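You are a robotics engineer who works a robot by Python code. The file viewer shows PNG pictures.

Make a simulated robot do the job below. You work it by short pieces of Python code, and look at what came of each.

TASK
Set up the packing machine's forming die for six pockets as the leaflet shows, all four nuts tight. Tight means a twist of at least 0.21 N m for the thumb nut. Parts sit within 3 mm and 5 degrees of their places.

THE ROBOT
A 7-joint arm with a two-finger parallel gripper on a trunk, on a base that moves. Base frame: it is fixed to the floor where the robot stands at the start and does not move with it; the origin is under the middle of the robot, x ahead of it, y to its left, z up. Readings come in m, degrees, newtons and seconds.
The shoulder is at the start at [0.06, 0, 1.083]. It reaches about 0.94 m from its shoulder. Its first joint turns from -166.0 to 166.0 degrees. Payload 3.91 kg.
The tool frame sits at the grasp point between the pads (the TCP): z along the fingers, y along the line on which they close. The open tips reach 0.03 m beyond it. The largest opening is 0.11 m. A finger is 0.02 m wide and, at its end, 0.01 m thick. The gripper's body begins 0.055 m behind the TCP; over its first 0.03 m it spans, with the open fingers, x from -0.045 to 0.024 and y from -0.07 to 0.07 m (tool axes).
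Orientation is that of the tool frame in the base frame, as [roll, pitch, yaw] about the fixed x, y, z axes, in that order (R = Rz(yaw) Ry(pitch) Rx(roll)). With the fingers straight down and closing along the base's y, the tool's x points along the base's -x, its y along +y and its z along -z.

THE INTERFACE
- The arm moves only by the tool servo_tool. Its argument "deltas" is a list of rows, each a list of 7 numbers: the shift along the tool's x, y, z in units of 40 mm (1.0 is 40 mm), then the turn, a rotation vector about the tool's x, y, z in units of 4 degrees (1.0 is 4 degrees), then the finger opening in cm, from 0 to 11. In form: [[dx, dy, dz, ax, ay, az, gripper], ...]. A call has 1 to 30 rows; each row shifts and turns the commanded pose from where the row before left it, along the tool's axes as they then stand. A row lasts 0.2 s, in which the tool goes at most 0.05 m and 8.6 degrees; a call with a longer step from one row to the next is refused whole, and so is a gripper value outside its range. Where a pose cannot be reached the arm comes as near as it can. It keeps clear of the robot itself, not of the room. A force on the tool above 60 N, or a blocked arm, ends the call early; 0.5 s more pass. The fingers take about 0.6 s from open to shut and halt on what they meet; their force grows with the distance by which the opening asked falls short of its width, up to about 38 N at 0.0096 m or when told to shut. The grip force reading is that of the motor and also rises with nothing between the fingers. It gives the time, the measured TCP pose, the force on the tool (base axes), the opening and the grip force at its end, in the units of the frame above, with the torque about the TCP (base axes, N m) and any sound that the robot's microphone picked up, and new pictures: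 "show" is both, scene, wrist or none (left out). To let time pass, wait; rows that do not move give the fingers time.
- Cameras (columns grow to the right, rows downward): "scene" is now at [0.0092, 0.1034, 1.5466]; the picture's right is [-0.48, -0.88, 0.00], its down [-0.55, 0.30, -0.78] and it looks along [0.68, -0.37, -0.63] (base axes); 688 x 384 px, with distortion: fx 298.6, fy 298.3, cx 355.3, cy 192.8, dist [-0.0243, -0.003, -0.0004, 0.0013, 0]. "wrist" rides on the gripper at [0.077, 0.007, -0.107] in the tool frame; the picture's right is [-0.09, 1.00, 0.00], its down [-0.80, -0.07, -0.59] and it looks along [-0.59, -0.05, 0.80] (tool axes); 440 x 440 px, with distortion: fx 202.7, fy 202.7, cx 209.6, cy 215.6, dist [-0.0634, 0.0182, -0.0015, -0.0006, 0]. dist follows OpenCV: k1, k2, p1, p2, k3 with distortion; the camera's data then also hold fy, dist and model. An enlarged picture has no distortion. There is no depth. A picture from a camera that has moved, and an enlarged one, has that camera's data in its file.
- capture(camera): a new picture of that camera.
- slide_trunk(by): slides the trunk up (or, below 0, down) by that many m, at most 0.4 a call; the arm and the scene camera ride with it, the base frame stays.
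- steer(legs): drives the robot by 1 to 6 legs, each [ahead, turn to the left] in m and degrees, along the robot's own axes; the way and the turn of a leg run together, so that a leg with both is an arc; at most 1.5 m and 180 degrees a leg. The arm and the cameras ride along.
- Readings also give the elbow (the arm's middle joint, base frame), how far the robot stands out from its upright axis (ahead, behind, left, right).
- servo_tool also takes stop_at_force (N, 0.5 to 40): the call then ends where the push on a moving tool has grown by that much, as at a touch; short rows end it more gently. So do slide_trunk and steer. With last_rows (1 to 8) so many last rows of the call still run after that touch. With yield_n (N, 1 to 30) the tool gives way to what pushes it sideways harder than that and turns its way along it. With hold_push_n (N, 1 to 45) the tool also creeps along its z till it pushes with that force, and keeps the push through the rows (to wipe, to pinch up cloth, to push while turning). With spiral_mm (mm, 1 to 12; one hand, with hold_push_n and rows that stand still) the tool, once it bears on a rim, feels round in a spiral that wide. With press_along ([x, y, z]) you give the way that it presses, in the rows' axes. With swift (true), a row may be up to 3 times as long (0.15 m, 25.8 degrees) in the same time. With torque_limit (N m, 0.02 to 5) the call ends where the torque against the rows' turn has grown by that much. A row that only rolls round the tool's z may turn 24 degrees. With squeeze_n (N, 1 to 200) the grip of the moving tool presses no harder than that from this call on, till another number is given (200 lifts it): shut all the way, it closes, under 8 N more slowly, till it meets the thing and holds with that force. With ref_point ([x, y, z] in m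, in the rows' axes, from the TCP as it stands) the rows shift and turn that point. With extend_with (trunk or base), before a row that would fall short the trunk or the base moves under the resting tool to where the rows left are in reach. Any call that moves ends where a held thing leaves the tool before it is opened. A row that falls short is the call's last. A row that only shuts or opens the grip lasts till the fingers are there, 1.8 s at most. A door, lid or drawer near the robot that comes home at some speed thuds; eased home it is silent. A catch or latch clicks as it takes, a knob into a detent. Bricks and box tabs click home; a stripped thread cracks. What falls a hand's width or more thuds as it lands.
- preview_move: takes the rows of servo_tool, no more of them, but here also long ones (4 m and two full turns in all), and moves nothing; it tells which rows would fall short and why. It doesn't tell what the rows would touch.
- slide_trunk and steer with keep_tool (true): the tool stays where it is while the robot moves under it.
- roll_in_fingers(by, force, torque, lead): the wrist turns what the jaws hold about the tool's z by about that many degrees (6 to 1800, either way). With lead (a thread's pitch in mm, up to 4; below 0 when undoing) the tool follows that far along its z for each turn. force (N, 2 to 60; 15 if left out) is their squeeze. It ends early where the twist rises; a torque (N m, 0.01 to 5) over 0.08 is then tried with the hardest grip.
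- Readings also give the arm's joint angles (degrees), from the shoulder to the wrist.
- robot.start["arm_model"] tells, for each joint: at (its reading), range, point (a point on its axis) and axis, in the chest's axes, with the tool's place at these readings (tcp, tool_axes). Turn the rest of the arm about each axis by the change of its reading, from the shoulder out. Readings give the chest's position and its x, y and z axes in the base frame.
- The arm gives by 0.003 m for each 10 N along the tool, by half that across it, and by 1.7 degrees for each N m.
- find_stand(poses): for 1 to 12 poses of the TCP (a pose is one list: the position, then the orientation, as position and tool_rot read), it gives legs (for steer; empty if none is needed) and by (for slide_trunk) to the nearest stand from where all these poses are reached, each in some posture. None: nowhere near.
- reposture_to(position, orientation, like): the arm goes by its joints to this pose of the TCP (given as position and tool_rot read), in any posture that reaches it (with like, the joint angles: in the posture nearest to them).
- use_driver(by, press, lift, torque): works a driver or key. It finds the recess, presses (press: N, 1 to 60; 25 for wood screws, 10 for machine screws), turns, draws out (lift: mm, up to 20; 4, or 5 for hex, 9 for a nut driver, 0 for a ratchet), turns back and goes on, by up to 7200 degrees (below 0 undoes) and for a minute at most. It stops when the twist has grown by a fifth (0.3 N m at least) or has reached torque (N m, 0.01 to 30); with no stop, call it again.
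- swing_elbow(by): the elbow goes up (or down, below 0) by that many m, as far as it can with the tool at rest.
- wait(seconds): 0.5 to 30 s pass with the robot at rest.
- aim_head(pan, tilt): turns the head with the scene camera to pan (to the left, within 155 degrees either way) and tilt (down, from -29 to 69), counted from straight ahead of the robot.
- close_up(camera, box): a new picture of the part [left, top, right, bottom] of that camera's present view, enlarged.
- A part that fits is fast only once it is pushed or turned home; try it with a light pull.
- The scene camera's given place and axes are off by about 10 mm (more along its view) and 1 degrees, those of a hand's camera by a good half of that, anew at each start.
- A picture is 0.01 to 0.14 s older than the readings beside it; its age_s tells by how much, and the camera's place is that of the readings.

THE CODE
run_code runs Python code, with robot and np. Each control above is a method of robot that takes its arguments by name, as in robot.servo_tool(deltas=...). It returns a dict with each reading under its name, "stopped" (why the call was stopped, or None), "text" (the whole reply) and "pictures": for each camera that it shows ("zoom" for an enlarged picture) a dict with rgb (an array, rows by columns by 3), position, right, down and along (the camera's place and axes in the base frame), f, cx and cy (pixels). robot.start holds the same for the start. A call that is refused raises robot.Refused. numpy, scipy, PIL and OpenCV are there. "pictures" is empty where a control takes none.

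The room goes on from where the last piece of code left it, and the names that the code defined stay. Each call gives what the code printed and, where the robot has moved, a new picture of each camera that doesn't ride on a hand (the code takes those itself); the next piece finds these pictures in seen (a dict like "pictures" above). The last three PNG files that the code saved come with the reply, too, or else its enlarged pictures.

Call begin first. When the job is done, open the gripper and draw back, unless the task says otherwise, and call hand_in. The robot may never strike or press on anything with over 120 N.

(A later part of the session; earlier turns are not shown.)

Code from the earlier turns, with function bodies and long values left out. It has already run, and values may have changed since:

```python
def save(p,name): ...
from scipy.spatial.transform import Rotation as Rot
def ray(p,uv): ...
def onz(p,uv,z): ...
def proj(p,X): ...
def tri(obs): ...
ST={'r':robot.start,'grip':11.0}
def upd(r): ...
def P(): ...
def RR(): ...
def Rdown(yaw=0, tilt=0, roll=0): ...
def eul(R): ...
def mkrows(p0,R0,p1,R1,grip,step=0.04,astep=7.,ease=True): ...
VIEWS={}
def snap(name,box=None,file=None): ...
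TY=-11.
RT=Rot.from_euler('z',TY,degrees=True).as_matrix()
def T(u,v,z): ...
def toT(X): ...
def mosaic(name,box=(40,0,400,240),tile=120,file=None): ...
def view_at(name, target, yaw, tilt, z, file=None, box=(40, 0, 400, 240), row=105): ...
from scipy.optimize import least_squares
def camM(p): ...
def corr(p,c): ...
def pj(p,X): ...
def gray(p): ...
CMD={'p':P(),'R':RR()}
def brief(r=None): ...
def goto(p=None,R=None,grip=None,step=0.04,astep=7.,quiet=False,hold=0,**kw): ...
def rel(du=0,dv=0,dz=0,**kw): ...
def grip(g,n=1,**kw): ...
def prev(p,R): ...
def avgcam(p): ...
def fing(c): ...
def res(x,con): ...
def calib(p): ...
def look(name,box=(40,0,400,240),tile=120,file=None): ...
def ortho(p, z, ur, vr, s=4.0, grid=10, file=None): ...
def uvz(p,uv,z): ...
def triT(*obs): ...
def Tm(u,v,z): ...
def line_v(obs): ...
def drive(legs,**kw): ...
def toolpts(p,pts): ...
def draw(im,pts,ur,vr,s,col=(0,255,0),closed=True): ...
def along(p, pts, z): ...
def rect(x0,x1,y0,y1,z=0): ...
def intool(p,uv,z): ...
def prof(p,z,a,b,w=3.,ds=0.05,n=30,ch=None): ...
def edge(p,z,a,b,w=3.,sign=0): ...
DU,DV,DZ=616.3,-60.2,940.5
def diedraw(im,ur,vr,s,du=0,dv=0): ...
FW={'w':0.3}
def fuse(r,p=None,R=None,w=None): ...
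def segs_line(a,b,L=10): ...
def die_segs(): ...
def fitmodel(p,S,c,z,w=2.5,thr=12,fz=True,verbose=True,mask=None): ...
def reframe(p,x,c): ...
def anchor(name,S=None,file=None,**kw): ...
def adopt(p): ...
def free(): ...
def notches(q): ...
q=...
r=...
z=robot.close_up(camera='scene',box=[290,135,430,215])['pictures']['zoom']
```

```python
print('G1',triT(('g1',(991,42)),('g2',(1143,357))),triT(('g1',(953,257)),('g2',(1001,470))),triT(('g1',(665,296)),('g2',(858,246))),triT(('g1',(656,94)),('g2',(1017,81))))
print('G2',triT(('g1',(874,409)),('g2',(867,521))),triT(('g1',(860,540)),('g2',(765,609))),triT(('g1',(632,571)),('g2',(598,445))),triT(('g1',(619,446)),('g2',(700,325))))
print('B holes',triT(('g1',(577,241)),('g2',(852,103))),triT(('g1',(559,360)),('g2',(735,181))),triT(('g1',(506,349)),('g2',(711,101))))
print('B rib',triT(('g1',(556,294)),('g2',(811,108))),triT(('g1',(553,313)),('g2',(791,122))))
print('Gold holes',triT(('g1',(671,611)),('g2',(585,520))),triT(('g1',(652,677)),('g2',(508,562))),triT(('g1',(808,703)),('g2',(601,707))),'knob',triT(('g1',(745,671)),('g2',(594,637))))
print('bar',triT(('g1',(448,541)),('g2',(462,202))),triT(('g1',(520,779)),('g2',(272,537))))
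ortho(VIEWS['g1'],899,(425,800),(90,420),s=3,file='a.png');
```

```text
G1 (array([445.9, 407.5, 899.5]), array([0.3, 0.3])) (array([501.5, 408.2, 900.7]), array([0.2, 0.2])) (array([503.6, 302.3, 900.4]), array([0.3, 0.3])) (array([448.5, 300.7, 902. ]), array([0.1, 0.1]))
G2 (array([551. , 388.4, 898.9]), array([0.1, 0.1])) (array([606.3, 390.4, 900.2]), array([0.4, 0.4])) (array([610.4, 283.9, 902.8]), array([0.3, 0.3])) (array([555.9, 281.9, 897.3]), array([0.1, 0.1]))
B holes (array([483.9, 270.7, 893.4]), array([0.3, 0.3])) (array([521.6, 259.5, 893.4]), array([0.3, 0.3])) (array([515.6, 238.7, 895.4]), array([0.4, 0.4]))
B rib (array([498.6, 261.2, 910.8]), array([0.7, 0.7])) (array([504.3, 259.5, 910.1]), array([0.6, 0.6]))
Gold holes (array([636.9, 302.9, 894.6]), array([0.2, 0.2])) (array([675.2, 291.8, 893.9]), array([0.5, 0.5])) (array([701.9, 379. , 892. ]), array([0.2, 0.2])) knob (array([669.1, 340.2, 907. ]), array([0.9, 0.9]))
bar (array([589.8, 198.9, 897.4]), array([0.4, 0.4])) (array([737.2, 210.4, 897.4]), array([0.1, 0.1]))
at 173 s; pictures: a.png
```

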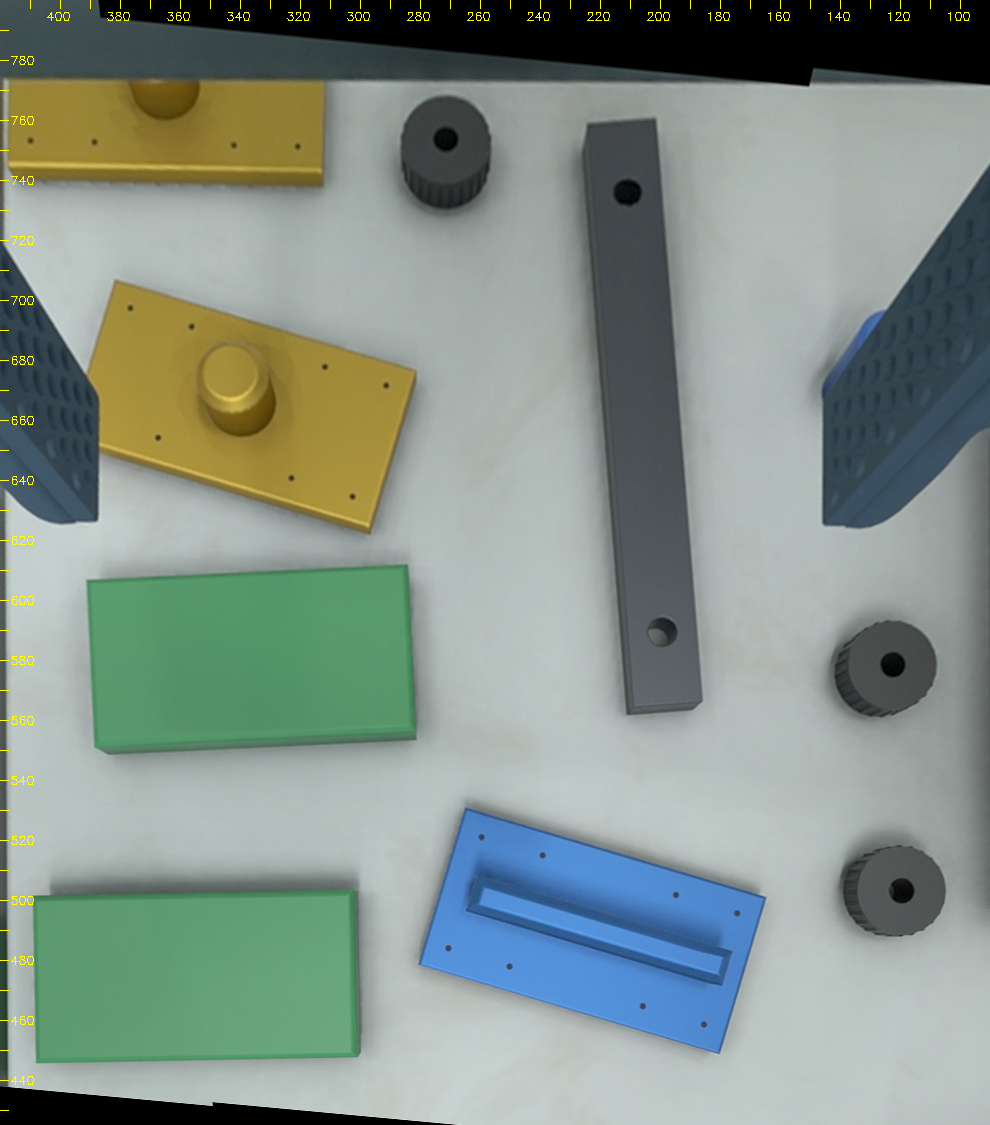

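```python
def colimg(p,col):
    a=p['rgb'].astype(np.float32); R_,G_,B_=a[...,0],a[...,1],a[...,2]; s_=R_+G_+B_+30
    m={'g':(G_-np.maximum(R_,B_))/s_*900,'b':(B_-R_)/s_*500-0,'y':(R_-B_)/s_*500,'r':(R_-G_)/s_*500,'k':255-s_/3*1.5}[col]
    q=dict(p); q['rgb']=np.repeat(np.clip(m,0,255 if col=='k' else 110)[...,None],3,2); return q
def R2(a): a=np.radians(a); return np.array([[np.cos(a),-np.sin(a)],[np.sin(a),np.cos(a)]])
def fit_box(p,col,c,yaw,W,L,zt,zb,w=5.,file=None,mask=None,size=False):
    # W along u, L along v at yaw 0
    q=colimg(p,col); c=np.array(c,float); cam=toT(p['position'])*1000; H_,W_=p['rgb'].shape[:2]
    for it,ww in enumerate((w,2.5,1.5)):
        Rm=R2(yaw); rows=[]
        for n0,h,l in (((1,0),W/2,L/2),((-1,0),W/2,L/2),((0,1),L/2,W/2),((0,-1),L/2,W/2)):
            n=Rm@n0; t=np.array([-n[1],n[0]]); zz=zb if (cam[:2]-c)@n>h else zt
            sg=1 if n[np.argmax(abs(n))]>0 else -1
            for a,b in segs_line(n*h-t*(l-3),n*h+t*(l-3),7):
                px=pj(p,[Tm(*(a+c),zz),Tm(*(b+c),zz)])
                if px.min()<20 or px[:,0].max()>W_-20 or px[:,1].max()>H_-25: continue
                if mask is not None and mask((a+b)/2+c): continue
                o,g=edge(q,zz,a+c,b+c,ww,-sg)
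                if g<30 or abs(o)>ww-0.15: continue
                m=(a+b)/2; rows.append(([n[0],n[1],n@[-m[1],m[0]],abs(n0[0])/2,abs(n0[1])/2],o*sg,n0))
        A=np.array([r[0] for r in rows]); o=np.array([r[1] for r in rows])
        f=lambda x: np.r_[(A@x-o)/0.2,x[3:]/(2. if size else 0.3),x[:2]/20,x[2]/0.3]
        x=least_squares(f,np.zeros(5),loss='soft_l1').x; x=least_squares(f,x,loss='cauchy').x
        c=c+x[:2]; yaw+=np.degrees(x[2])
        if size: W+=x[3]; L+=x[4]
    inl=abs(A@x-o)<0.4
    print('box c',c.round(2),'yaw %.2f'%yaw,'W,L %.1f %.1f'%(W+x[3]*(not size),L+x[4]*(not size)),'inl',[int(sum(i and r[2]==k for i,r in zip(inl,rows))) for k in ((1,0),(-1,0),(0,1),(0,-1))],len(rows))
    if file:
        m=max(W,L)/2+20; ur=(c[0]-m,c[0]+m); vr=(c[1]-m,c[1]+m); s=min(4,800/2/m)
        im=ortho(p,zt,ur,vr,s=s); draw(im,[c+R2(yaw)@k for k in [(W/2,L/2),(-W/2,L/2),(-W/2,-L/2),(W/2,-L/2)]],ur,vr,s,(255,0,255)); save(im,file)
    return c,yaw
fit_box(VIEWS['g1'],'g',(475,354.5),1,55.5,107,900,886,size=True)
fit_box(VIEWS['g2'],'g',(475,354.5),1,55.5,107,900,886,size=True)
fit_box(VIEWS['g1'],'g',(580.5,336),2.4,55.5,107,900,886,size=True)
fit_box(VIEWS['g2'],'g',(580.5,336),2.4,55.5,107,900,886,size=True)
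goto(Tm(590,255,1000),Rdown(TY-90),grip=1)
goto(Tm(590,250,930),step=0.02)
goto(Tm(590,250,900),step=0.002,stop_at_force=3)
goto(Tm(590,250,960),step=0.02)
goto(Tm(580,336,960),step=0.02)
goto(Tm(580,336,940),step=0.02)
goto(Tm(580,336,915),step=0.002,stop_at_force=3)
goto(Tm(580,330,1000),Rdown(TY-90+2.4),step=0.02)
grip(7.5)
p=look('g3'); c,yw=fit_box(p,'g',(580.5,336),2.4,55.5,107,900,886,size=True,file='a.png')
```

```text
box c [474.76 355.34] yaw 1.10 W,L 55.8 105.7 inl [14, 14, 7, 7] 42
box c [474.47 355.79] yaw 1.00 W,L 55.2 103.5 inl [14, 14, 7, 7] 42
box c [581.45 336.25] yaw 2.76 W,L 55.2 106.7 inl [14, 14, 7, 7] 42
box c [581.05 336.66] yaw 2.68 W,L 55.7 104.6 inl [14, 14, 7, 7] 42
t 177.2 uvz [589.5 254.6 999.2] rot [ -0.2   0.1 -90.3] F [ 1.  -0.  -0.3] T [ 0.01 -0.02 -0.02] op 10.6 ff 0.1
t 178.6 uvz [590.4 249.8 929. ] rot [  0.    0.2 -90. ] F [-0.6 -0.  -0.2] T [0.   0.   0.02] op 10.6 ff 0.2
t 181.7 uvz [589.6 251.  909.2] rot [  0.1   0.2 -90. ] F [-0.1  0.2  1.8] T [ 0.02  0.   -0.02] op 10.6 ff 0.0 stopped in row 13: the force on the tool changed by as much as was asked; the commanded pose now lies on the row's line, as far along as the tool got
t 182.8 uvz [590.7 248.8 960.9] rot [  0.1   0.2 -90. ] F [-0.   0.7 -0.5] T [0.01 0.02 0.  ] op 10.6 ff 0.0
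t 184.4 uvz [579.7 336.2 960.6] rot [ -0.1  -0.2 -89.9] F [0.  0.4 0.4] T [0. 0. 0.] op 10.6 ff 0.1
t 185.4 uvz [580.9 337.7 940.1] rot [ -0.1  -0.1 -89.9] F [ 0.3  0.2 -0.1] T [-0.02 -0.   -0.01] op 10.6 ff 0.0
t 188.0 uvz [581.6 336.  924.4] rot [ -0.   -0.1 -89.9] F [ 0.4 -0.4  0.7] T [ 0.02 -0.03 -0.06] op 10.6 ff 0.5 stopped in row 10: the force on the tool changed by as much as was asked; the commanded pose now lies on the row's line, as far along as the tool got
t 189.4 uvz [ 578.9  329.5 1001.9] rot [  0.    0.1 -87.7] F [-0.6  0.8  0.7] T [ 0.01  0.01 -0.02] op 10.6 ff 0.1
t 190.2 uvz [ 578.6  330.1 1000.8] rot [  0.    0.1 -87.7] F [ 0.  -0.7  0.7] T [-0.01  0.06  0.01] op 75.2 ff 0.1 mean force: [-0.01, -0.15, 0.16]
box c [581.17 338.52] yaw 2.57 W,L 55.1 105.1 inl [14, 14, 7, 7] 42
at 190 s; pictures: scene, a.png
```

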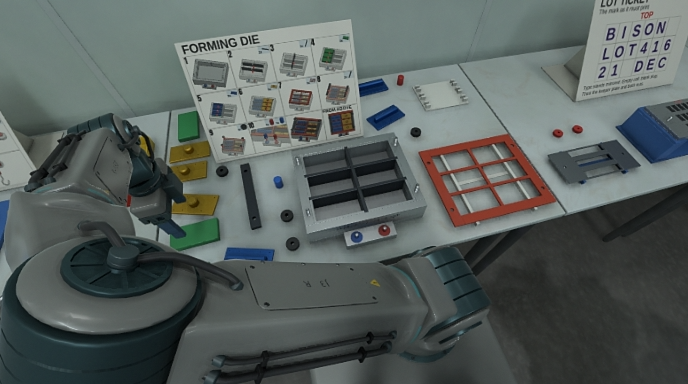

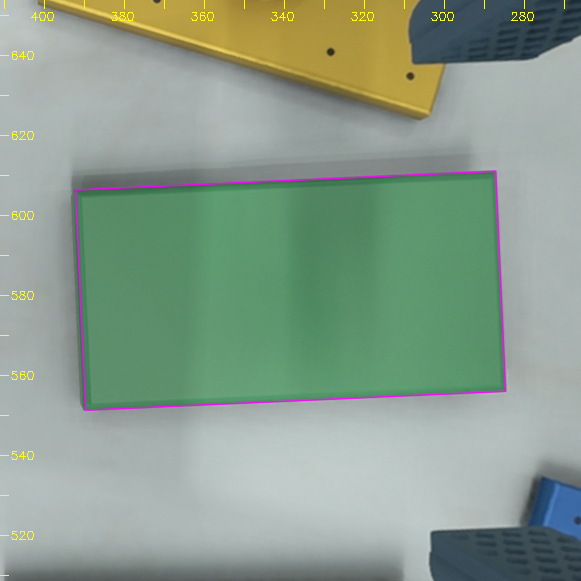

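```python
print(toT(ST['r']['elbow'])*1000, ST['r']['joint angles'])
for v,c0,y0 in (('g1',(475,354.5),1),('g2',(475,354.5),1),('g1',(580.5,336),2.4),('g2',(580.5,336),2.4),('g3',(580.5,336),2.4)):
    c,yw=fit_box(VIEWS[v],'g',c0,y0,55.8,107,896.3,882.7,size=True)
_brief=brief
def brief(r=None):
    r=r or ST['r']; _brief(r)
    e=toT(r['elbow'])*1000
    if e[2]<1100: print('   elbow low',e.round())
r=robot.swing_elbow(by=0.2); fuse(r); brief(); print(toT(ST['r']['elbow'])*1000, ST['r']['joint angles'])
```

```text
[ 274.1474  198.0485 1322.2   ] [-98.1, 48.7, -65.8, 98.0, 48.4, 66.6, 106.0]
box c [474.6  356.33] yaw 1.10 W,L 56.5 107.1 inl [14, 14, 7, 7] 42
box c [473.27 357.32] yaw 1.00 W,L 56.1 105.0 inl [14, 14, 7, 7] 42
box c [582.55 337.02] yaw 2.76 W,L 56.0 108.0 inl [15, 15, 7, 7] 44
box c [581.2  337.96] yaw 2.68 W,L 56.4 106.1 inl [14, 14, 7, 7] 42
box c [581.19 337.41] yaw 2.57 W,L 56.0 107.0 inl [14, 14, 7, 7] 42
t 191.6 uvz [ 579.5  329.7 1001.2] rot [  0.    0.1 -87.7] F [0.2 0.5 0.1] T [-0.03  0.04 -0.01] op 75.2 ff 0.1 out of reach, approached as far as the arm can: row 1
[ 362.0461  117.9487 1384.6   ] [-74.3, 32.4, -26.1, 98.1, 17.1, 53.4, 129.2]
at 192 s; pictures: scene
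```

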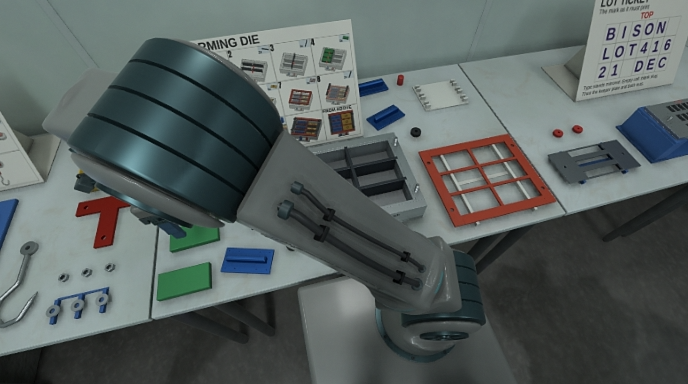

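```python
def pick_green(c0,y0,name,base=-90,zg=918.):
    free(); goto(Tm(c0[0],c0[1],965),Rdown(TY+base+y0),step=0.02,grip=6.7)
    p=look(name); c,yw=fit_box(p,'g',c0,y0,56,107,896.3,882.7); adopt(p)
    goto(Tm(*c,935),Rdown(TY+base+yw),step=0.012)
    r=goto(Tm(*c,zg),step=0.005,stop_at_force=4)
    assert not r['stopped']
    grip(0,2); free(); zt=P()[2]*1000*0.5+zg*0.5-896.3
    r=rel(dz=0.015,step=0.005); r=rel(dz=0.07,step=0.02,hold=3)
    return zt
def inhand(p,col,W,L,zt,zb,base,c0=(0,0),**kw):
    # express the view with the tool exactly upright at a nominal place, then fit
    R0=Rdown(TY+base); Rr=R0@p['R'].T; q=dict(p); t0=Tm(0,0,1000)
    q['position']=t0+Rr@(p['position']-p['tcp'])
    for k in ('right','down','along'): q[k]=Rr@p[k]
    return fit_box(q,col,c0,0,W,L,1000-zt,1000-zb,**kw)
zt=pick_green((581.2,337.4),2.6,'g4')
p=look('g5',file='a.png'); print(zt); inhand(p,'g',56,107,zt,zt+13.6,-90,size=True,file='b.png')
```

```text
t 193.1 uvz [582.  339.6 964.3] rot [  0.    0.  -87.7] F [ 0.5 -0.2  0.1] T [-0.    0.02  0.  ] op 67.4 ff 0.0
box c [582.03 337.56] yaw 2.67 W,L 56.2 106.5 inl [14, 14, 7, 7] 42
t 194.4 uvz [581.7 336.4 936.7] rot [  0.   -0.1 -87. ] F [-0.2  0.4  0.4] T [-0.01 -0.03 -0.01] op 67.4 ff 0.0
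t 195.9 uvz [581.4 336.5 917.9] rot [  0.   -0.1 -87.1] F [-0.7 -0.1  1.3] T [ 0.02  0.   -0.01] op 67.4 ff 0.0
t 197.3 uvz [580.2 336.9 917.7] rot [  0.   -0.1 -87. ] F [ 0.5 -0.5  0.9] T [-0.03  0.04  0.05] op 55.9 ff 37.7 mean force: [0.32, -0.36, 0.21]
t 198.5 uvz [581.2 338.9 934. ] rot [  0.   -0.1 -87. ] F [-0.2 -0.4 -1.5] T [ 0.02  0.02 -0.03] op 55.9 ff 38.5
t 200.2 uvz [ 580.7  336.8 1002.8] rot [  0.   -0.1 -87. ] F [-0.3  0.6 -2. ] T [-0.01 -0.    0.01] op 55.9 ff 37.9 mean force: [-0.02, 0.12, -1.27]
21.549999999999955
box c [-0.06  1.12] yaw -0.17 W,L 55.8 107.6 inl [15, 14, 7, 0] 36
at 200 s; pictures: scene, a.png, b.png
```

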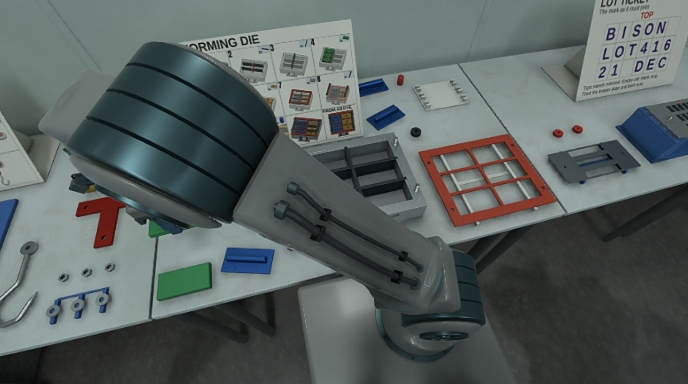

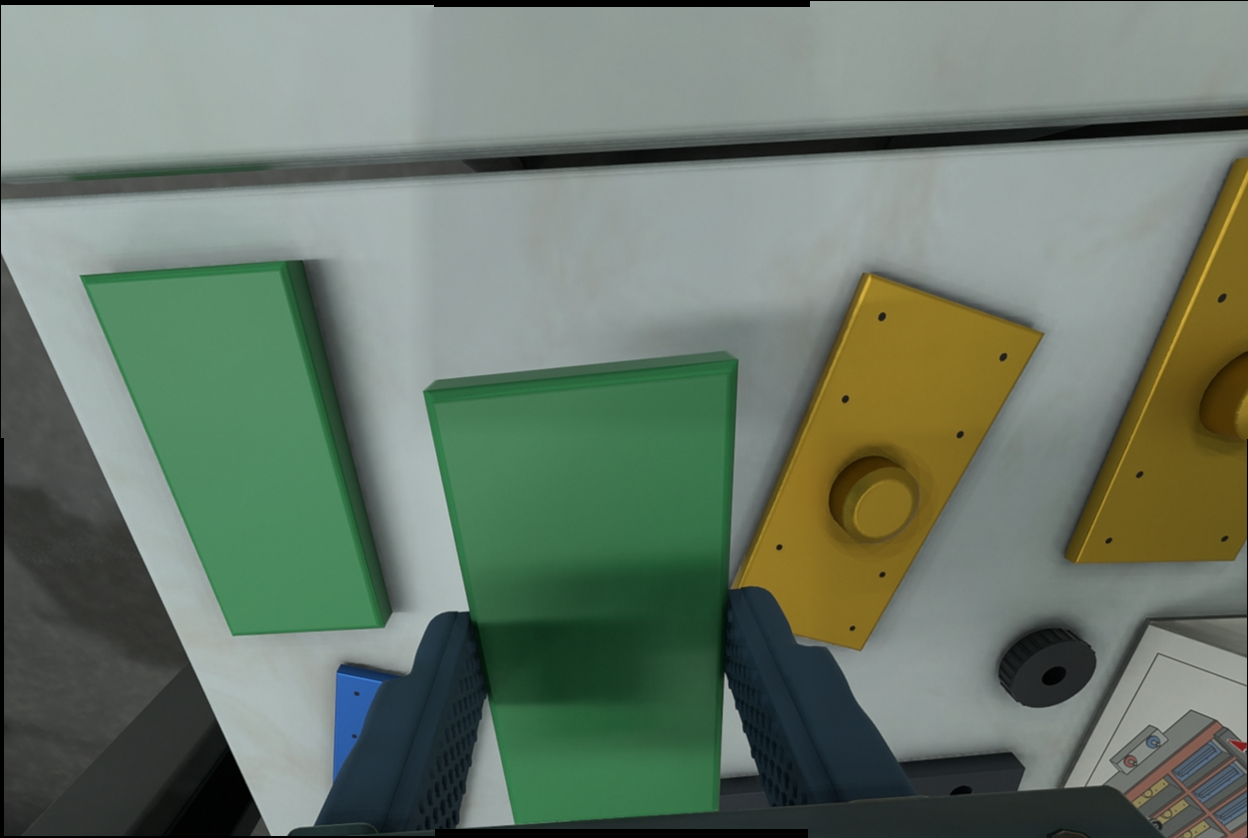

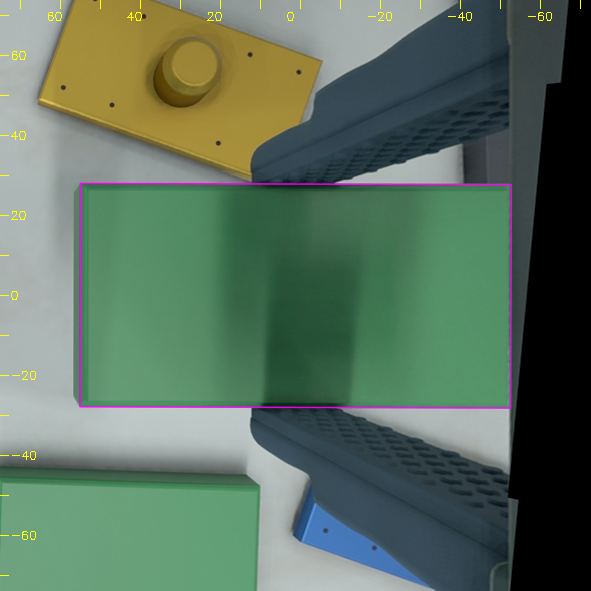

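```python
PU=[550.8,616.5,682.1]; PVL=-1.6; PVR=-118.8
def align(u,v,z,yaw,name='al',tol=0.35,n=3,S=None):
    for i in range(n):
        q=anchor(name,S=S); e=toT(q['tcp'])*1000-[u,v,z]
        ey=np.degrees(Rot.from_matrix(q['R']@Rdown(TY+yaw).T).as_rotvec()[2])
        if np.abs(e[:2]).max()<tol and abs(ey)<0.25: break
        if i<n-1: goto(Tm(u,v,z),Rdown(TY+yaw),step=0.004,quiet=True)
    return q
def put_green(u,off,yw,zt,base=-90):
    free(); uu,vv,yy=u-off[0],PVL-off[1],base-yw
    goto(Tm(uu,vv,1020),Rdown(TY+yy),step=0.03)
    zh=940.5+zt+14.3+4
    goto(Tm(uu,vv,zh),step=0.012)
    q=align(uu,vv,zh,yy)
    r=goto(Tm(uu,vv,968.6),Rdown(TY+yy),step=0.002,stop_at_force=4)
    return r
r=put_green(PU[2],(-0.06,1.4),-0.1,zt)
q=anchor('g6',file='a.png')
```

```text
t 203.3 uvz [ 682.2   -3.5 1018.8] rot [ -0.2  -0.2 -89.8] F [ 0.5  0.3 -1.3] T [-0.02 -0.04  0.  ] op 55.9 ff 38.3
t 204.6 uvz [683.4  -3.2 980.3] rot [ -0.2  -0.2 -89.8] F [ 0.7  0.3 -1.5] T [ 0.02 -0.04  0.01] op 55.9 ff 38.8
fit du,dv 0.47 0.84 yaw 0.23 dz -0.24; inliers 19/19 (u 6, v 13) rms 0.13
tool in die frame [682.97  -4.45 980.41] [ -0.18  -0.29 -89.94]
fit du,dv 2.37 1.19 yaw 0.67 dz 1.29; inliers 14/24 (u 6, v 8) rms 0.15
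tool in die frame [680.31  -3.88 978.53] [  0.03   0.13 -90.45]
fit du,dv 0.92 0.82 yaw 0.22 dz -0.19; inliers 18/18 (u 6, v 12) rms 0.12
tool in die frame [683.64  -1.9  982.08] [  0.01   0.17 -89.46]
t 207.7 uvz [681.2  -4.  968.5] rot [ -0.    0.2 -89.6] F [ 1.4 -0.8 -1.2] T [-0.02 -0.02 -0.03] op 56.0 ff 38.4
fit du,dv 0.61 -0.22 yaw 0.30 dz -0.82; inliers 18/23 (u 7, v 11) rms 0.12
tool in die frame [681.55  -3.38 969.18] [ -0.02   0.08 -89.99]
at 208 s; pictures: scene, a.png
```

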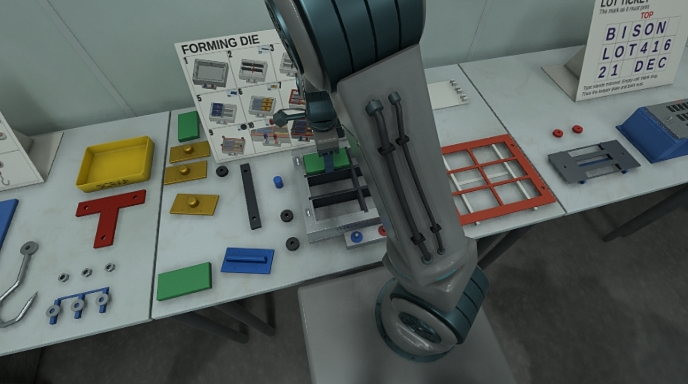

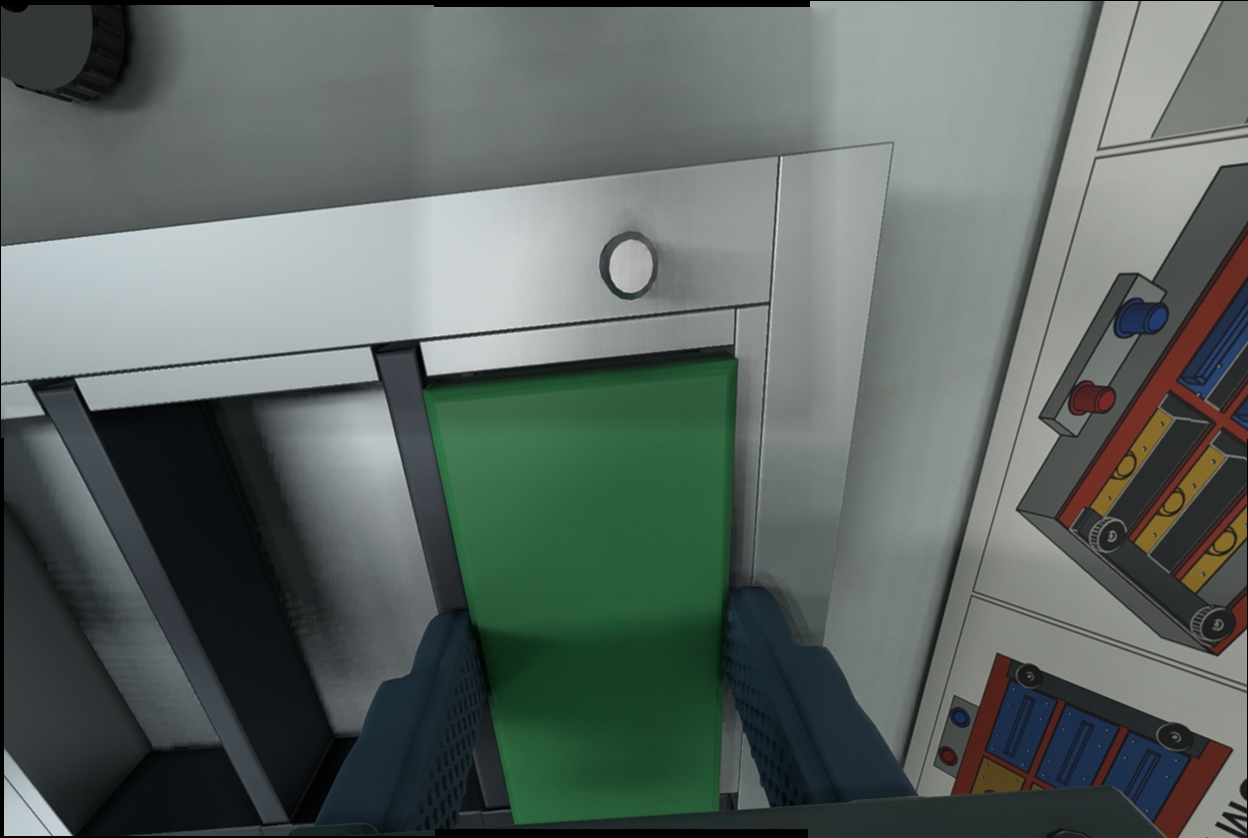

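```python
grip(6.3,3); free()
rel(dz=0.04,step=0.02)
q=anchor('g7',file='a.png'); free()
fit_box(q,'g',(PU[2],PVL),0,56,107,911.2,911.2,size=True)
```

```text
t 208.6 uvz [681.2  -3.8 968.5] rot [ -0.    0.2 -89.6] F [-0.  -0.3  0.8] T [ 0.   -0.06  0.  ] op 63.2 ff 0.1 mean force: [0.01, 0.32, 0.15]
t 209.6 uvz [ 680.1   -4.  1008.2] rot [ -0.    0.2 -89.6] F [-0.7  0.5 -0.5] T [0.01 0.   0.  ] op 63.2 ff 0.1
fit du,dv -0.60 -0.40 yaw 0.20 dz 0.01; inliers 36/37 (u 19, v 17) rms 0.08
tool in die frame [ 681.8    -3.77 1008.73] [  0.01   0.06 -89.96]
box c [681.67  -2.6 ] yaw -0.35 W,L 56.0 106.0 inl [14, 14, 7, 7] 42
at 210 s; pictures: scene, a.png
```

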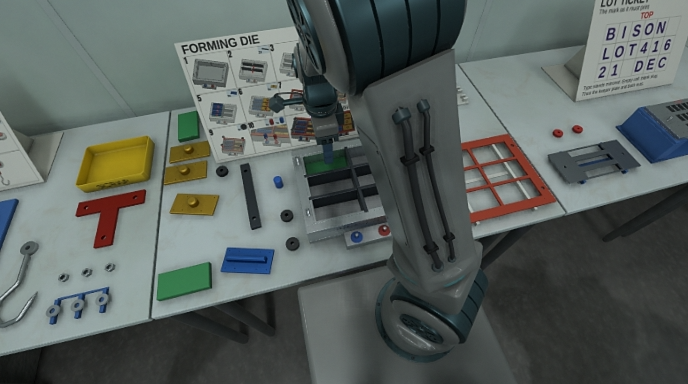

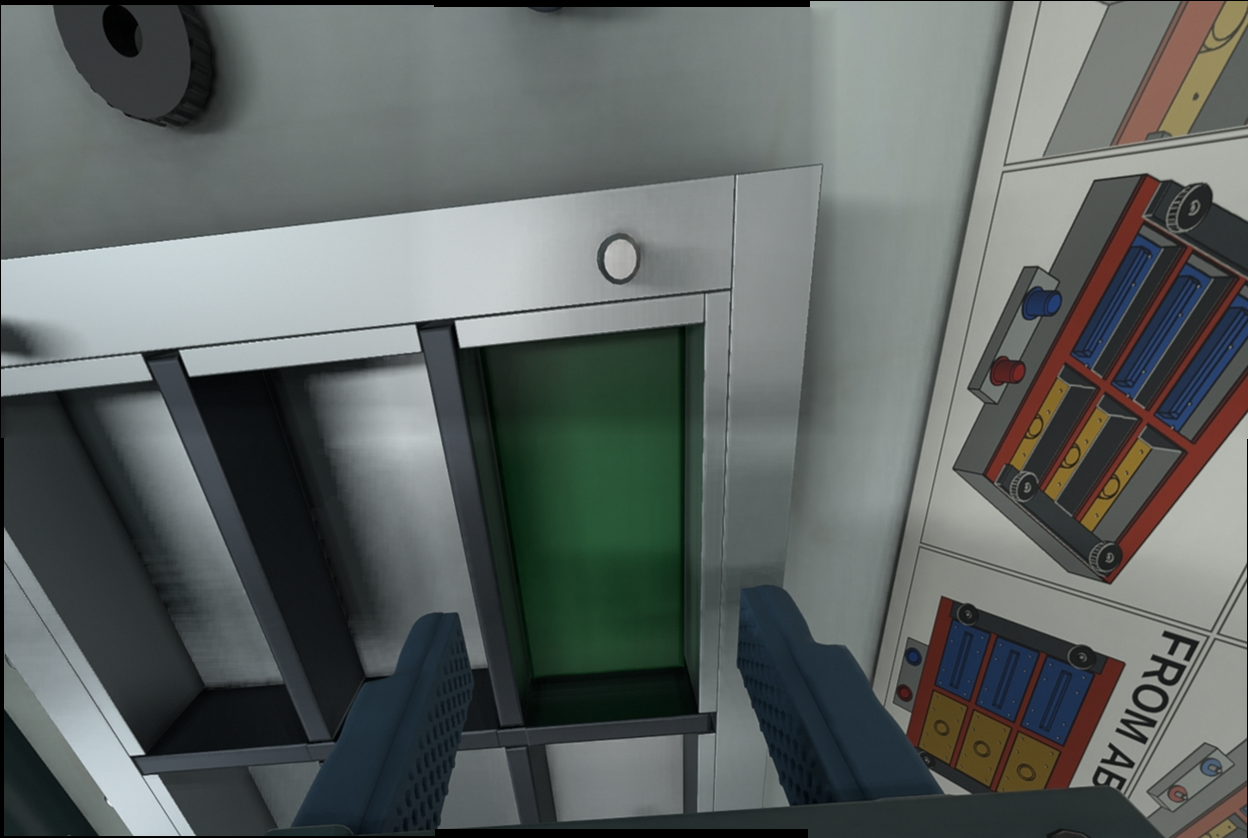

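```python
print([edge(q,DZ,(u,DV+139.5),(u+20,DV+139.5),2.) for u in (620,660,700)],[edge(q,DZ,(DU+118.5,v),(DU+118.5,v+15),2.) for v in (20,40,60)])
HELD=[]  # boxes in the tool frame, mm: (x0,x1,y0,y1,z0,z1)
def hidden(p,X):
    o=(p['position']-p['tcp'])@p['R']*1000; x=(X-p['tcp'])@p['R']*1000; d=x-o
    op=ST['r']['opening']*500
    for b in HELD+[(-11,11,op-1,op+13,8,29),(-11,11,-op-13,-op+1,8,29),(-13,13,op-1,op+20,-60,8),(-13,13,-op-20,-op+1,-60,8),(-50,26,-80,80,-90,-53)]:
        lo=np.array(b[0::2],float)-2.5; hi=np.array(b[1::2],float)+2.5
        with np.errstate(divide='ignore'): t0=(lo-o)/d; t1=(hi-o)/d
        a=np.minimum(t0,t1).max(); c=np.maximum(t0,t1).min()
        if a<c and a<1 and c>0: return True
    return False
def die_segs2():
    S=die_segs()
    for s in (1,-1):
        S+=[(a,b,0,0.6) for a,b in segs_line((s*118.5,-135),(s*118.5,135),12)]
        S+=[(a,b,0,0.6) for a,b in segs_line((-115,s*139.5),(115,s*139.5),12)]
    return S
def anchor(name,S=None,file=None,z=None,**kw):
    p=look(name); z=DZ if z is None else z
    # start from the known die yaw
    q=reframe(p,np.array([0,0,np.radians(0.19),0]),(DU,DV))
    for w in (2.5,1.0):
        x=fitmodel(q,S or die_segs2(),np.array([DU,DV]),z,w=w,mask=lambda m:hidden(q,Tm(*m,z)),verbose=False,**kw); q=reframe(q,x,(DU,DV))
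    VIEWS[name]=q
    CMD['p'],CMD['R']=q['tcp'].copy(),q['R'].copy(); FW['w']=0.
    e=Rot.from_matrix(RT.T@q['R']@np.diag([-1.,1,-1])).as_euler('xyz',degrees=True)
    print('tool in die frame',(toT(q['tcp'])*1000).round(2),e.round(2),'shift',(toT(q['tcp']-p['tcp'])*1000).round(1),end=' ')
    fitmodel(q,S or die_segs2(),np.array([DU,DV]),z,w=1.0,mask=lambda m:hidden(q,Tm(*m,z)),**kw)
    if file: save(q,file)
    return q
q=anchor('g7'); free()
goto(Tm(560,250,1020),Rdown(TY-90))
zt=pick_green((474.2,356.5),1.05,'g8')
p=look('g9'); c,yw=inhand(p,'g',56,107,zt,zt+13.6,-90,file='b.png')
```

```text
[(np.float64(-0.7), 478.0), (np.float64(-0.7), 417.0), (np.float64(-0.75), 238.0)] [(np.float64(-0.45), 125.0), (np.float64(-0.5), 194.0), (np.float64(-0.5), 199.0)]
tool in die frame [ 681.8    -3.71 1008.84] [  0.01   0.05 -89.97] shift [0.6 0.3 0.2] fit du,dv -0.00 -0.02 yaw 0.00 dz -0.01; inliers 37/56 (u 22, v 15) rms 0.16
t 211.9 uvz [ 559.3  249.  1019.6] rot [ -0.    0.1 -89.6] F [ 0.4 -0.5  1.1] T [ 0.02 -0.01  0.01] op 63.2 ff 0.0
t 214.2 uvz [472.9 356.5 964.8] rot [  0.   -0.2 -88.7] F [0.1 0.2 0.1] T [ 0.02 -0.03 -0.01] op 67.0 ff 0.0
box c [473.74 355.91] yaw 0.98 W,L 56.4 106.8 inl [14, 14, 7, 7] 42
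t 215.4 uvz [473.9 355.5 934.1] rot [  0.   -0.2 -88.7] F [-0.2 -1.2 -0.2] T [ 0.02 -0.01  0.01] op 67.0 ff 0.0
t 216.7 uvz [472.4 355.3 917.4] rot [  0.   -0.2 -88.7] F [-0.7  0.3 -0.1] T [ 0.01 -0.01 -0.04] op 67.0 ff 0.1
t 217.7 uvz [472.5 355.7 917.2] rot [  0.2   0.1 -89.1] F [0.2 0.  0.9] T [-0.03  0.03  0.01] op 55.9 ff 37.5 mean force: [0.08, 0.0, 0.1]
t 219.3 uvz [472.5 355.8 932.8] rot [  0.2   0.1 -89.1] F [ 0.2  0.1 -0.1] T [ 0.03  0.01 -0.01] op 0.2 ff 20.9
t 220.0 uvz [472.6 356.  932.6] rot [  0.1   0.1 -89.1] F [-0.8  0.5  0.2] T [-0.03  0.03 -0.02] op 0.2 ff 20.4 stopped in row 2: the held thing left the tool; the commanded pose is now the measured one
box c [-3.78  1.29] yaw -0.65 W,L 56.0 107.0 inl [13, 0, 7, 0] 20
at 220 s; pictures: scene, b.png
```

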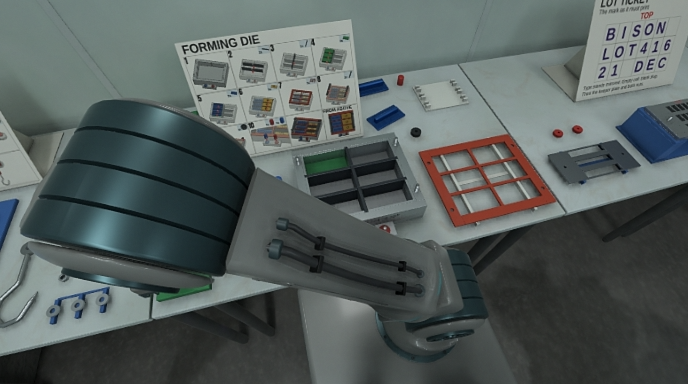

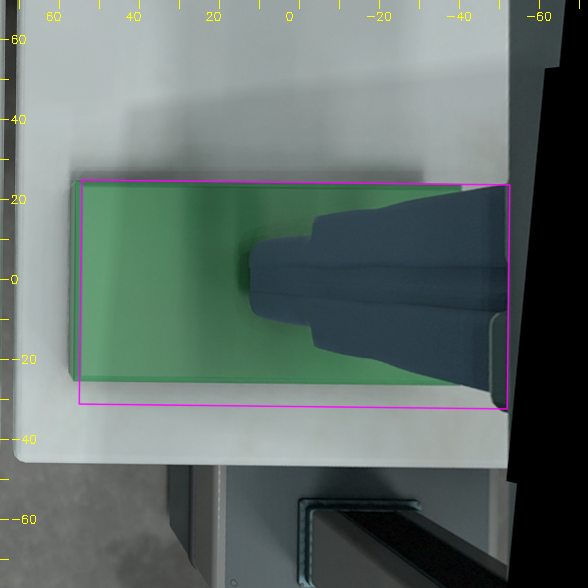

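```python
def die_segs2():
    S=die_segs()
    for s in (1,-1):
        S+=[(a,b,0,0.6) for a,b in segs_line((s*118.1,-135),(s*118.1,135),12)]
        S+=[(a,b,0,0.6) for a,b in segs_line((-115,s*138.9),(115,s*138.9),12)]
    return S
def pick_green(c0,y0,name,base=-90,zg=914.7):
    free(); goto(Tm(c0[0],c0[1],965),Rdown(TY+base+y0),step=0.02,grip=6.7,hold=3)
    p=look(name); c,yw=fit_box(p,'g',c0,y0,56,107,896.3,882.7,file='a.png'); adopt(p)
    goto(Tm(*c,935),Rdown(TY+base+yw),step=0.012)
    r=goto(Tm(*c,zg),step=0.005,stop_at_force=4)
    assert not r['stopped']
    grip(0,2); free(); zt=P()[2]*1000*0.5+zg*0.5-896.3
    r=rel(dz=0.008,step=0.003,hold=4); assert r['opening']>0.05
    r=rel(dz=0.07,step=0.015,hold=3); assert r['opening']>0.05
    return zt
rel(dz=0.03,step=0.015)
zt=pick_green((473.7,356),1.0,'g8')
p=look('g9'); c,yw=inhand(p,'g',56,107,zt,zt+13.6,-90,file='b.png')
```

```text
t 221.1 uvz [471.4 356.4 962.6] rot [  0.2   0.2 -89.1] F [-0.2  1.5  0.4] T [-0.    0.01  0.  ] op 0.2 ff 20.6
t 221.9 uvz [472.5 354.7 965.4] rot [  0.    0.1 -89. ] F [-0.1 -0.6  0.4] T [-0.02  0.04 -0.02] op 66.7 ff 0.0 mean force: [0.47, -0.25, 0.14]
box c [471.08 355.75] yaw 0.23 W,L 56.2 106.6 inl [14, 14, 7, 7] 42
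t 223.2 uvz [469.7 356.  934.8] rot [  0.1   0.1 -89.7] F [ 0.2 -0.3  0.3] T [-0.03  0.   -0.02] op 66.7 ff 0.1
t 224.7 uvz [470.9 356.3 914.7] rot [  0.1   0.1 -89.6] F [ 0.3 -0.4  0. ] T [-0.02  0.05 -0.01] op 66.7 ff 0.0
t 225.5 uvz [471.5 356.4 913.7] rot [  0.2   0.  -89.6] F [ 0.1 -0.1 -0.3] T [ 0.04 -0.05  0.01] op 55.9 ff 38.2 mean force: [0.17, 0.04, -0.08]
t 227.2 uvz [470.3 354.8 922.9] rot [  0.2  -0.1 -89.6] F [-0.3 -0.3 -1.6] T [-0.01 -0.03 -0.01] op 56.2 ff 38.3 mean force: [0.22, 0.11, -1.42]
t 229.1 uvz [471.2 355.8 993.1] rot [  0.2  -0.1 -89.6] F [ 0.4 -0.7 -1.5] T [ 0.02 -0.02  0.03] op 56.2 ff 38.5 mean force: [0.29, -0.18, -1.39]
box c [-0.08  1.17] yaw -0.19 W,L 55.7 107.0 inl [13, 13, 7, 0] 34
at 229 s; pictures: scene, a.png, b.png
```

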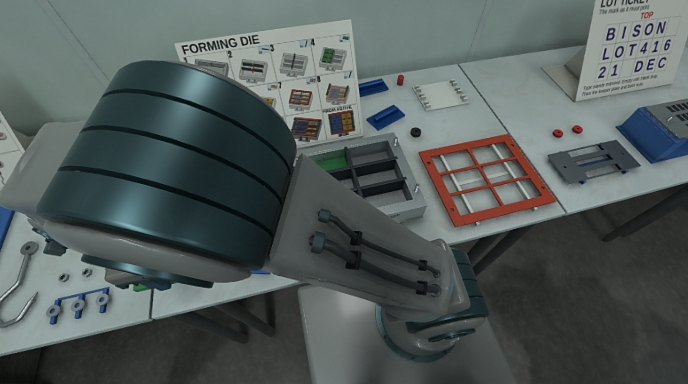

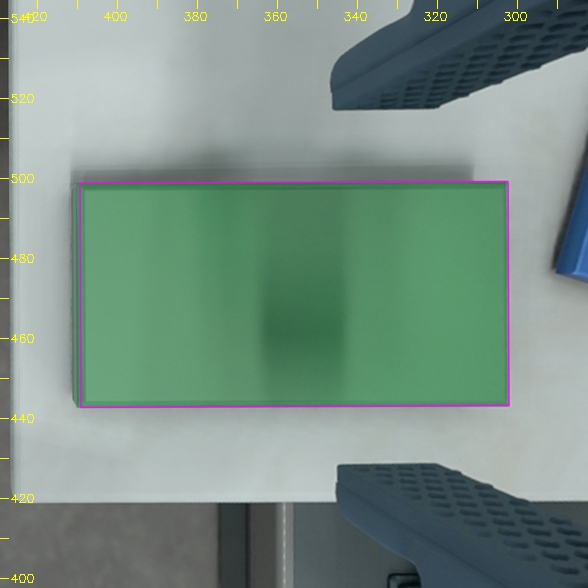

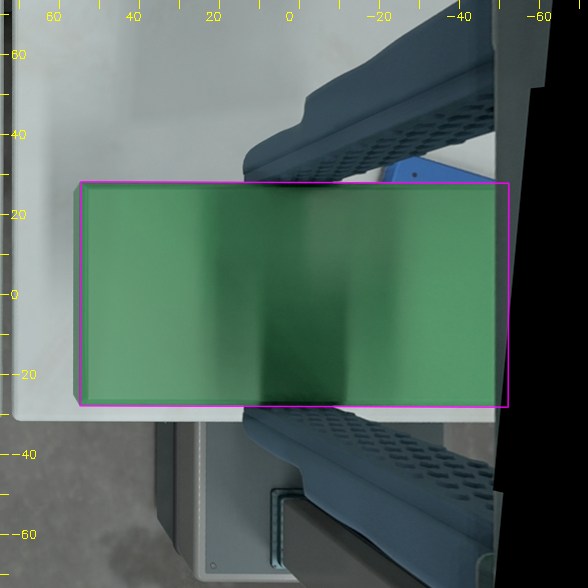

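```python
HELD[:]=[(-55,55,-28,28,zt,zt+15)]
r=put_green(PU[1],(-0.08,1.0),-0.15,zt)
q=anchor('g6',file='a.png')
```

```text
t 232.4 uvz [ 617.7   -1.2 1019.6] rot [  0.2  -0.1 -89.6] F [ 0.6 -0.2 -0.4] T [-0.    0.02  0.  ] op 56.2 ff 37.6
t 233.8 uvz [616.8  -3.6 977. ] rot [  0.2  -0.1 -89.6] F [ 0.6  0.3 -1.2] T [ 0.01  0.   -0.03] op 56.2 ff 38.1
tool in die frame [618.05  -3.37 977.76] [  0.17  -0.01 -89.88] shift [ 0.6 -0.2  0.6] fit du,dv -0.00 -0.00 yaw -0.00 dz 0.01; inliers 56/58 (u 30, v 26) rms 0.12
tool in die frame [616.59  -2.65 976.67] [ -0.3    0.08 -89.86] shift [ 0.2 -0.5 -0.4] fit du,dv -0.00 0.00 yaw -0.00 dz -0.00; inliers 56/57 (u 30, v 26) rms 0.12
t 235.8 uvz [616.   -2.4 968.3] rot [  0.1   0.2 -89.7] F [ 0.6  0.  -1. ] T [ 0.03  0.02 -0.01] op 56.2 ff 37.7
tool in die frame [616.24  -2.08 968.79] [  0.04   0.07 -89.91] shift [0.1 0.  0.1] fit du,dv 0.01 0.00 yaw 0.00 dz -0.01; inliers 53/54 (u 27, v 26) rms 0.10
at 236 s; pictures: scene, a.png
```

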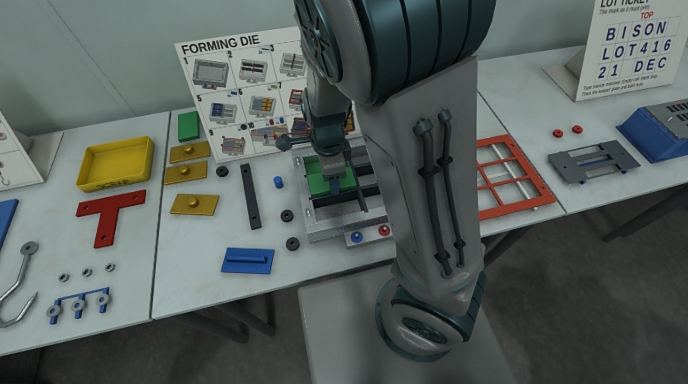

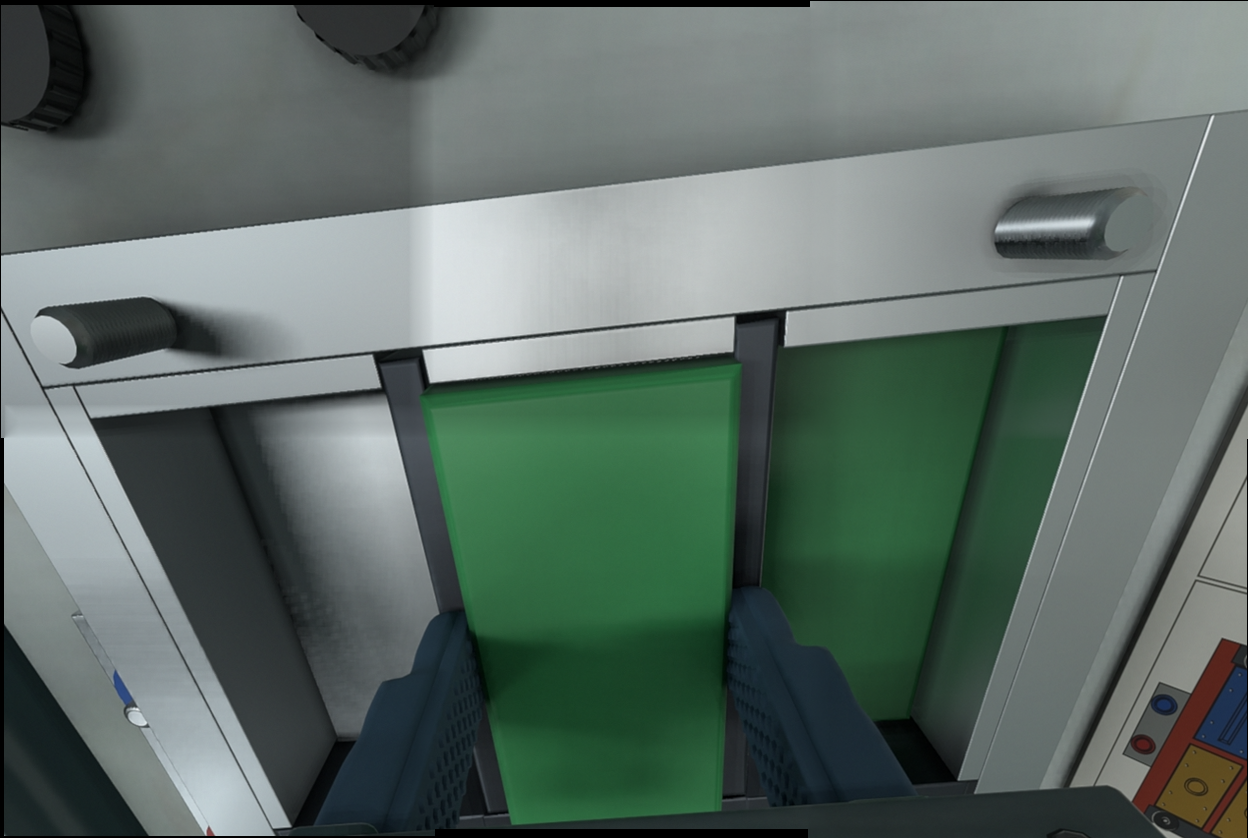

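```python
grip(6.3,3); free(); HELD[:]=[]
rel(dz=0.04,step=0.02)
q=anchor('g7'); free()
fit_box(q,'g',(PU[1],PVL),0,56,107,911.2,911.2,size=True,file='a.png')
goto(Tm(620,200,1080),Rdown(TY-30))
prev(Tm(780,390,1080),Rdown(TY,15))
goto(Tm(640,380,1080),Rdown(TY,10))
goto(Tm(790,390,1080),Rdown(TY,15))
p=look('h1',file='b.png')
```

```text
t 236.7 uvz [616.5  -2.4 968.2] rot [  0.    0.1 -89.7] F [0.9 1.2 2.8] T [-0.02  0.07  0.01] op 63.0 ff 0.1 mean force: [0.23, -0.07, 2.81]
t 237.9 uvz [ 614.8   -3.9 1007.3] rot [  0.2   0.2 -89.7] F [ 1.1 -0.2 -0.5] T [-0.    0.01 -0.03] op 63.4 ff 0.1
tool in die frame [ 616.48   -2.57 1008.12] [  0.14   0.12 -89.96] shift [0.7 0.  0.2] fit du,dv -0.01 -0.01 yaw -0.01 dz -0.01; inliers 71/71 (u 37, v 34) rms 0.14
box c [615.95  -3.12] yaw -0.04 W,L 56.1 106.6 inl [14, 14, 7, 6] 41
t 240.3 uvz [ 617.9  202.2 1080.6] rot [ -0.3  -0.2 -29.9] F [-0.9 -0.2  0.1] T [-0.    0.01  0.  ] op 63.4 ff 0.0
every row is in reach
t 242.0 uvz [ 639.6  379.7 1077.2] rot [-0.2 -9.9 -0.2] F [ 0.4 -0.5  0.4] T [0.01 0.   0.01] op 63.4 ff 0.1
t 243.5 uvz [ 789.4  389.1 1078.6] rot [ -0.2 -14.8   0.5] F [-0.3 -0.3  0.5] T [ 0.01  0.02 -0.01] op 63.4 ff 0.1
at 244 s; pictures: scene, a.png, b.png
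```

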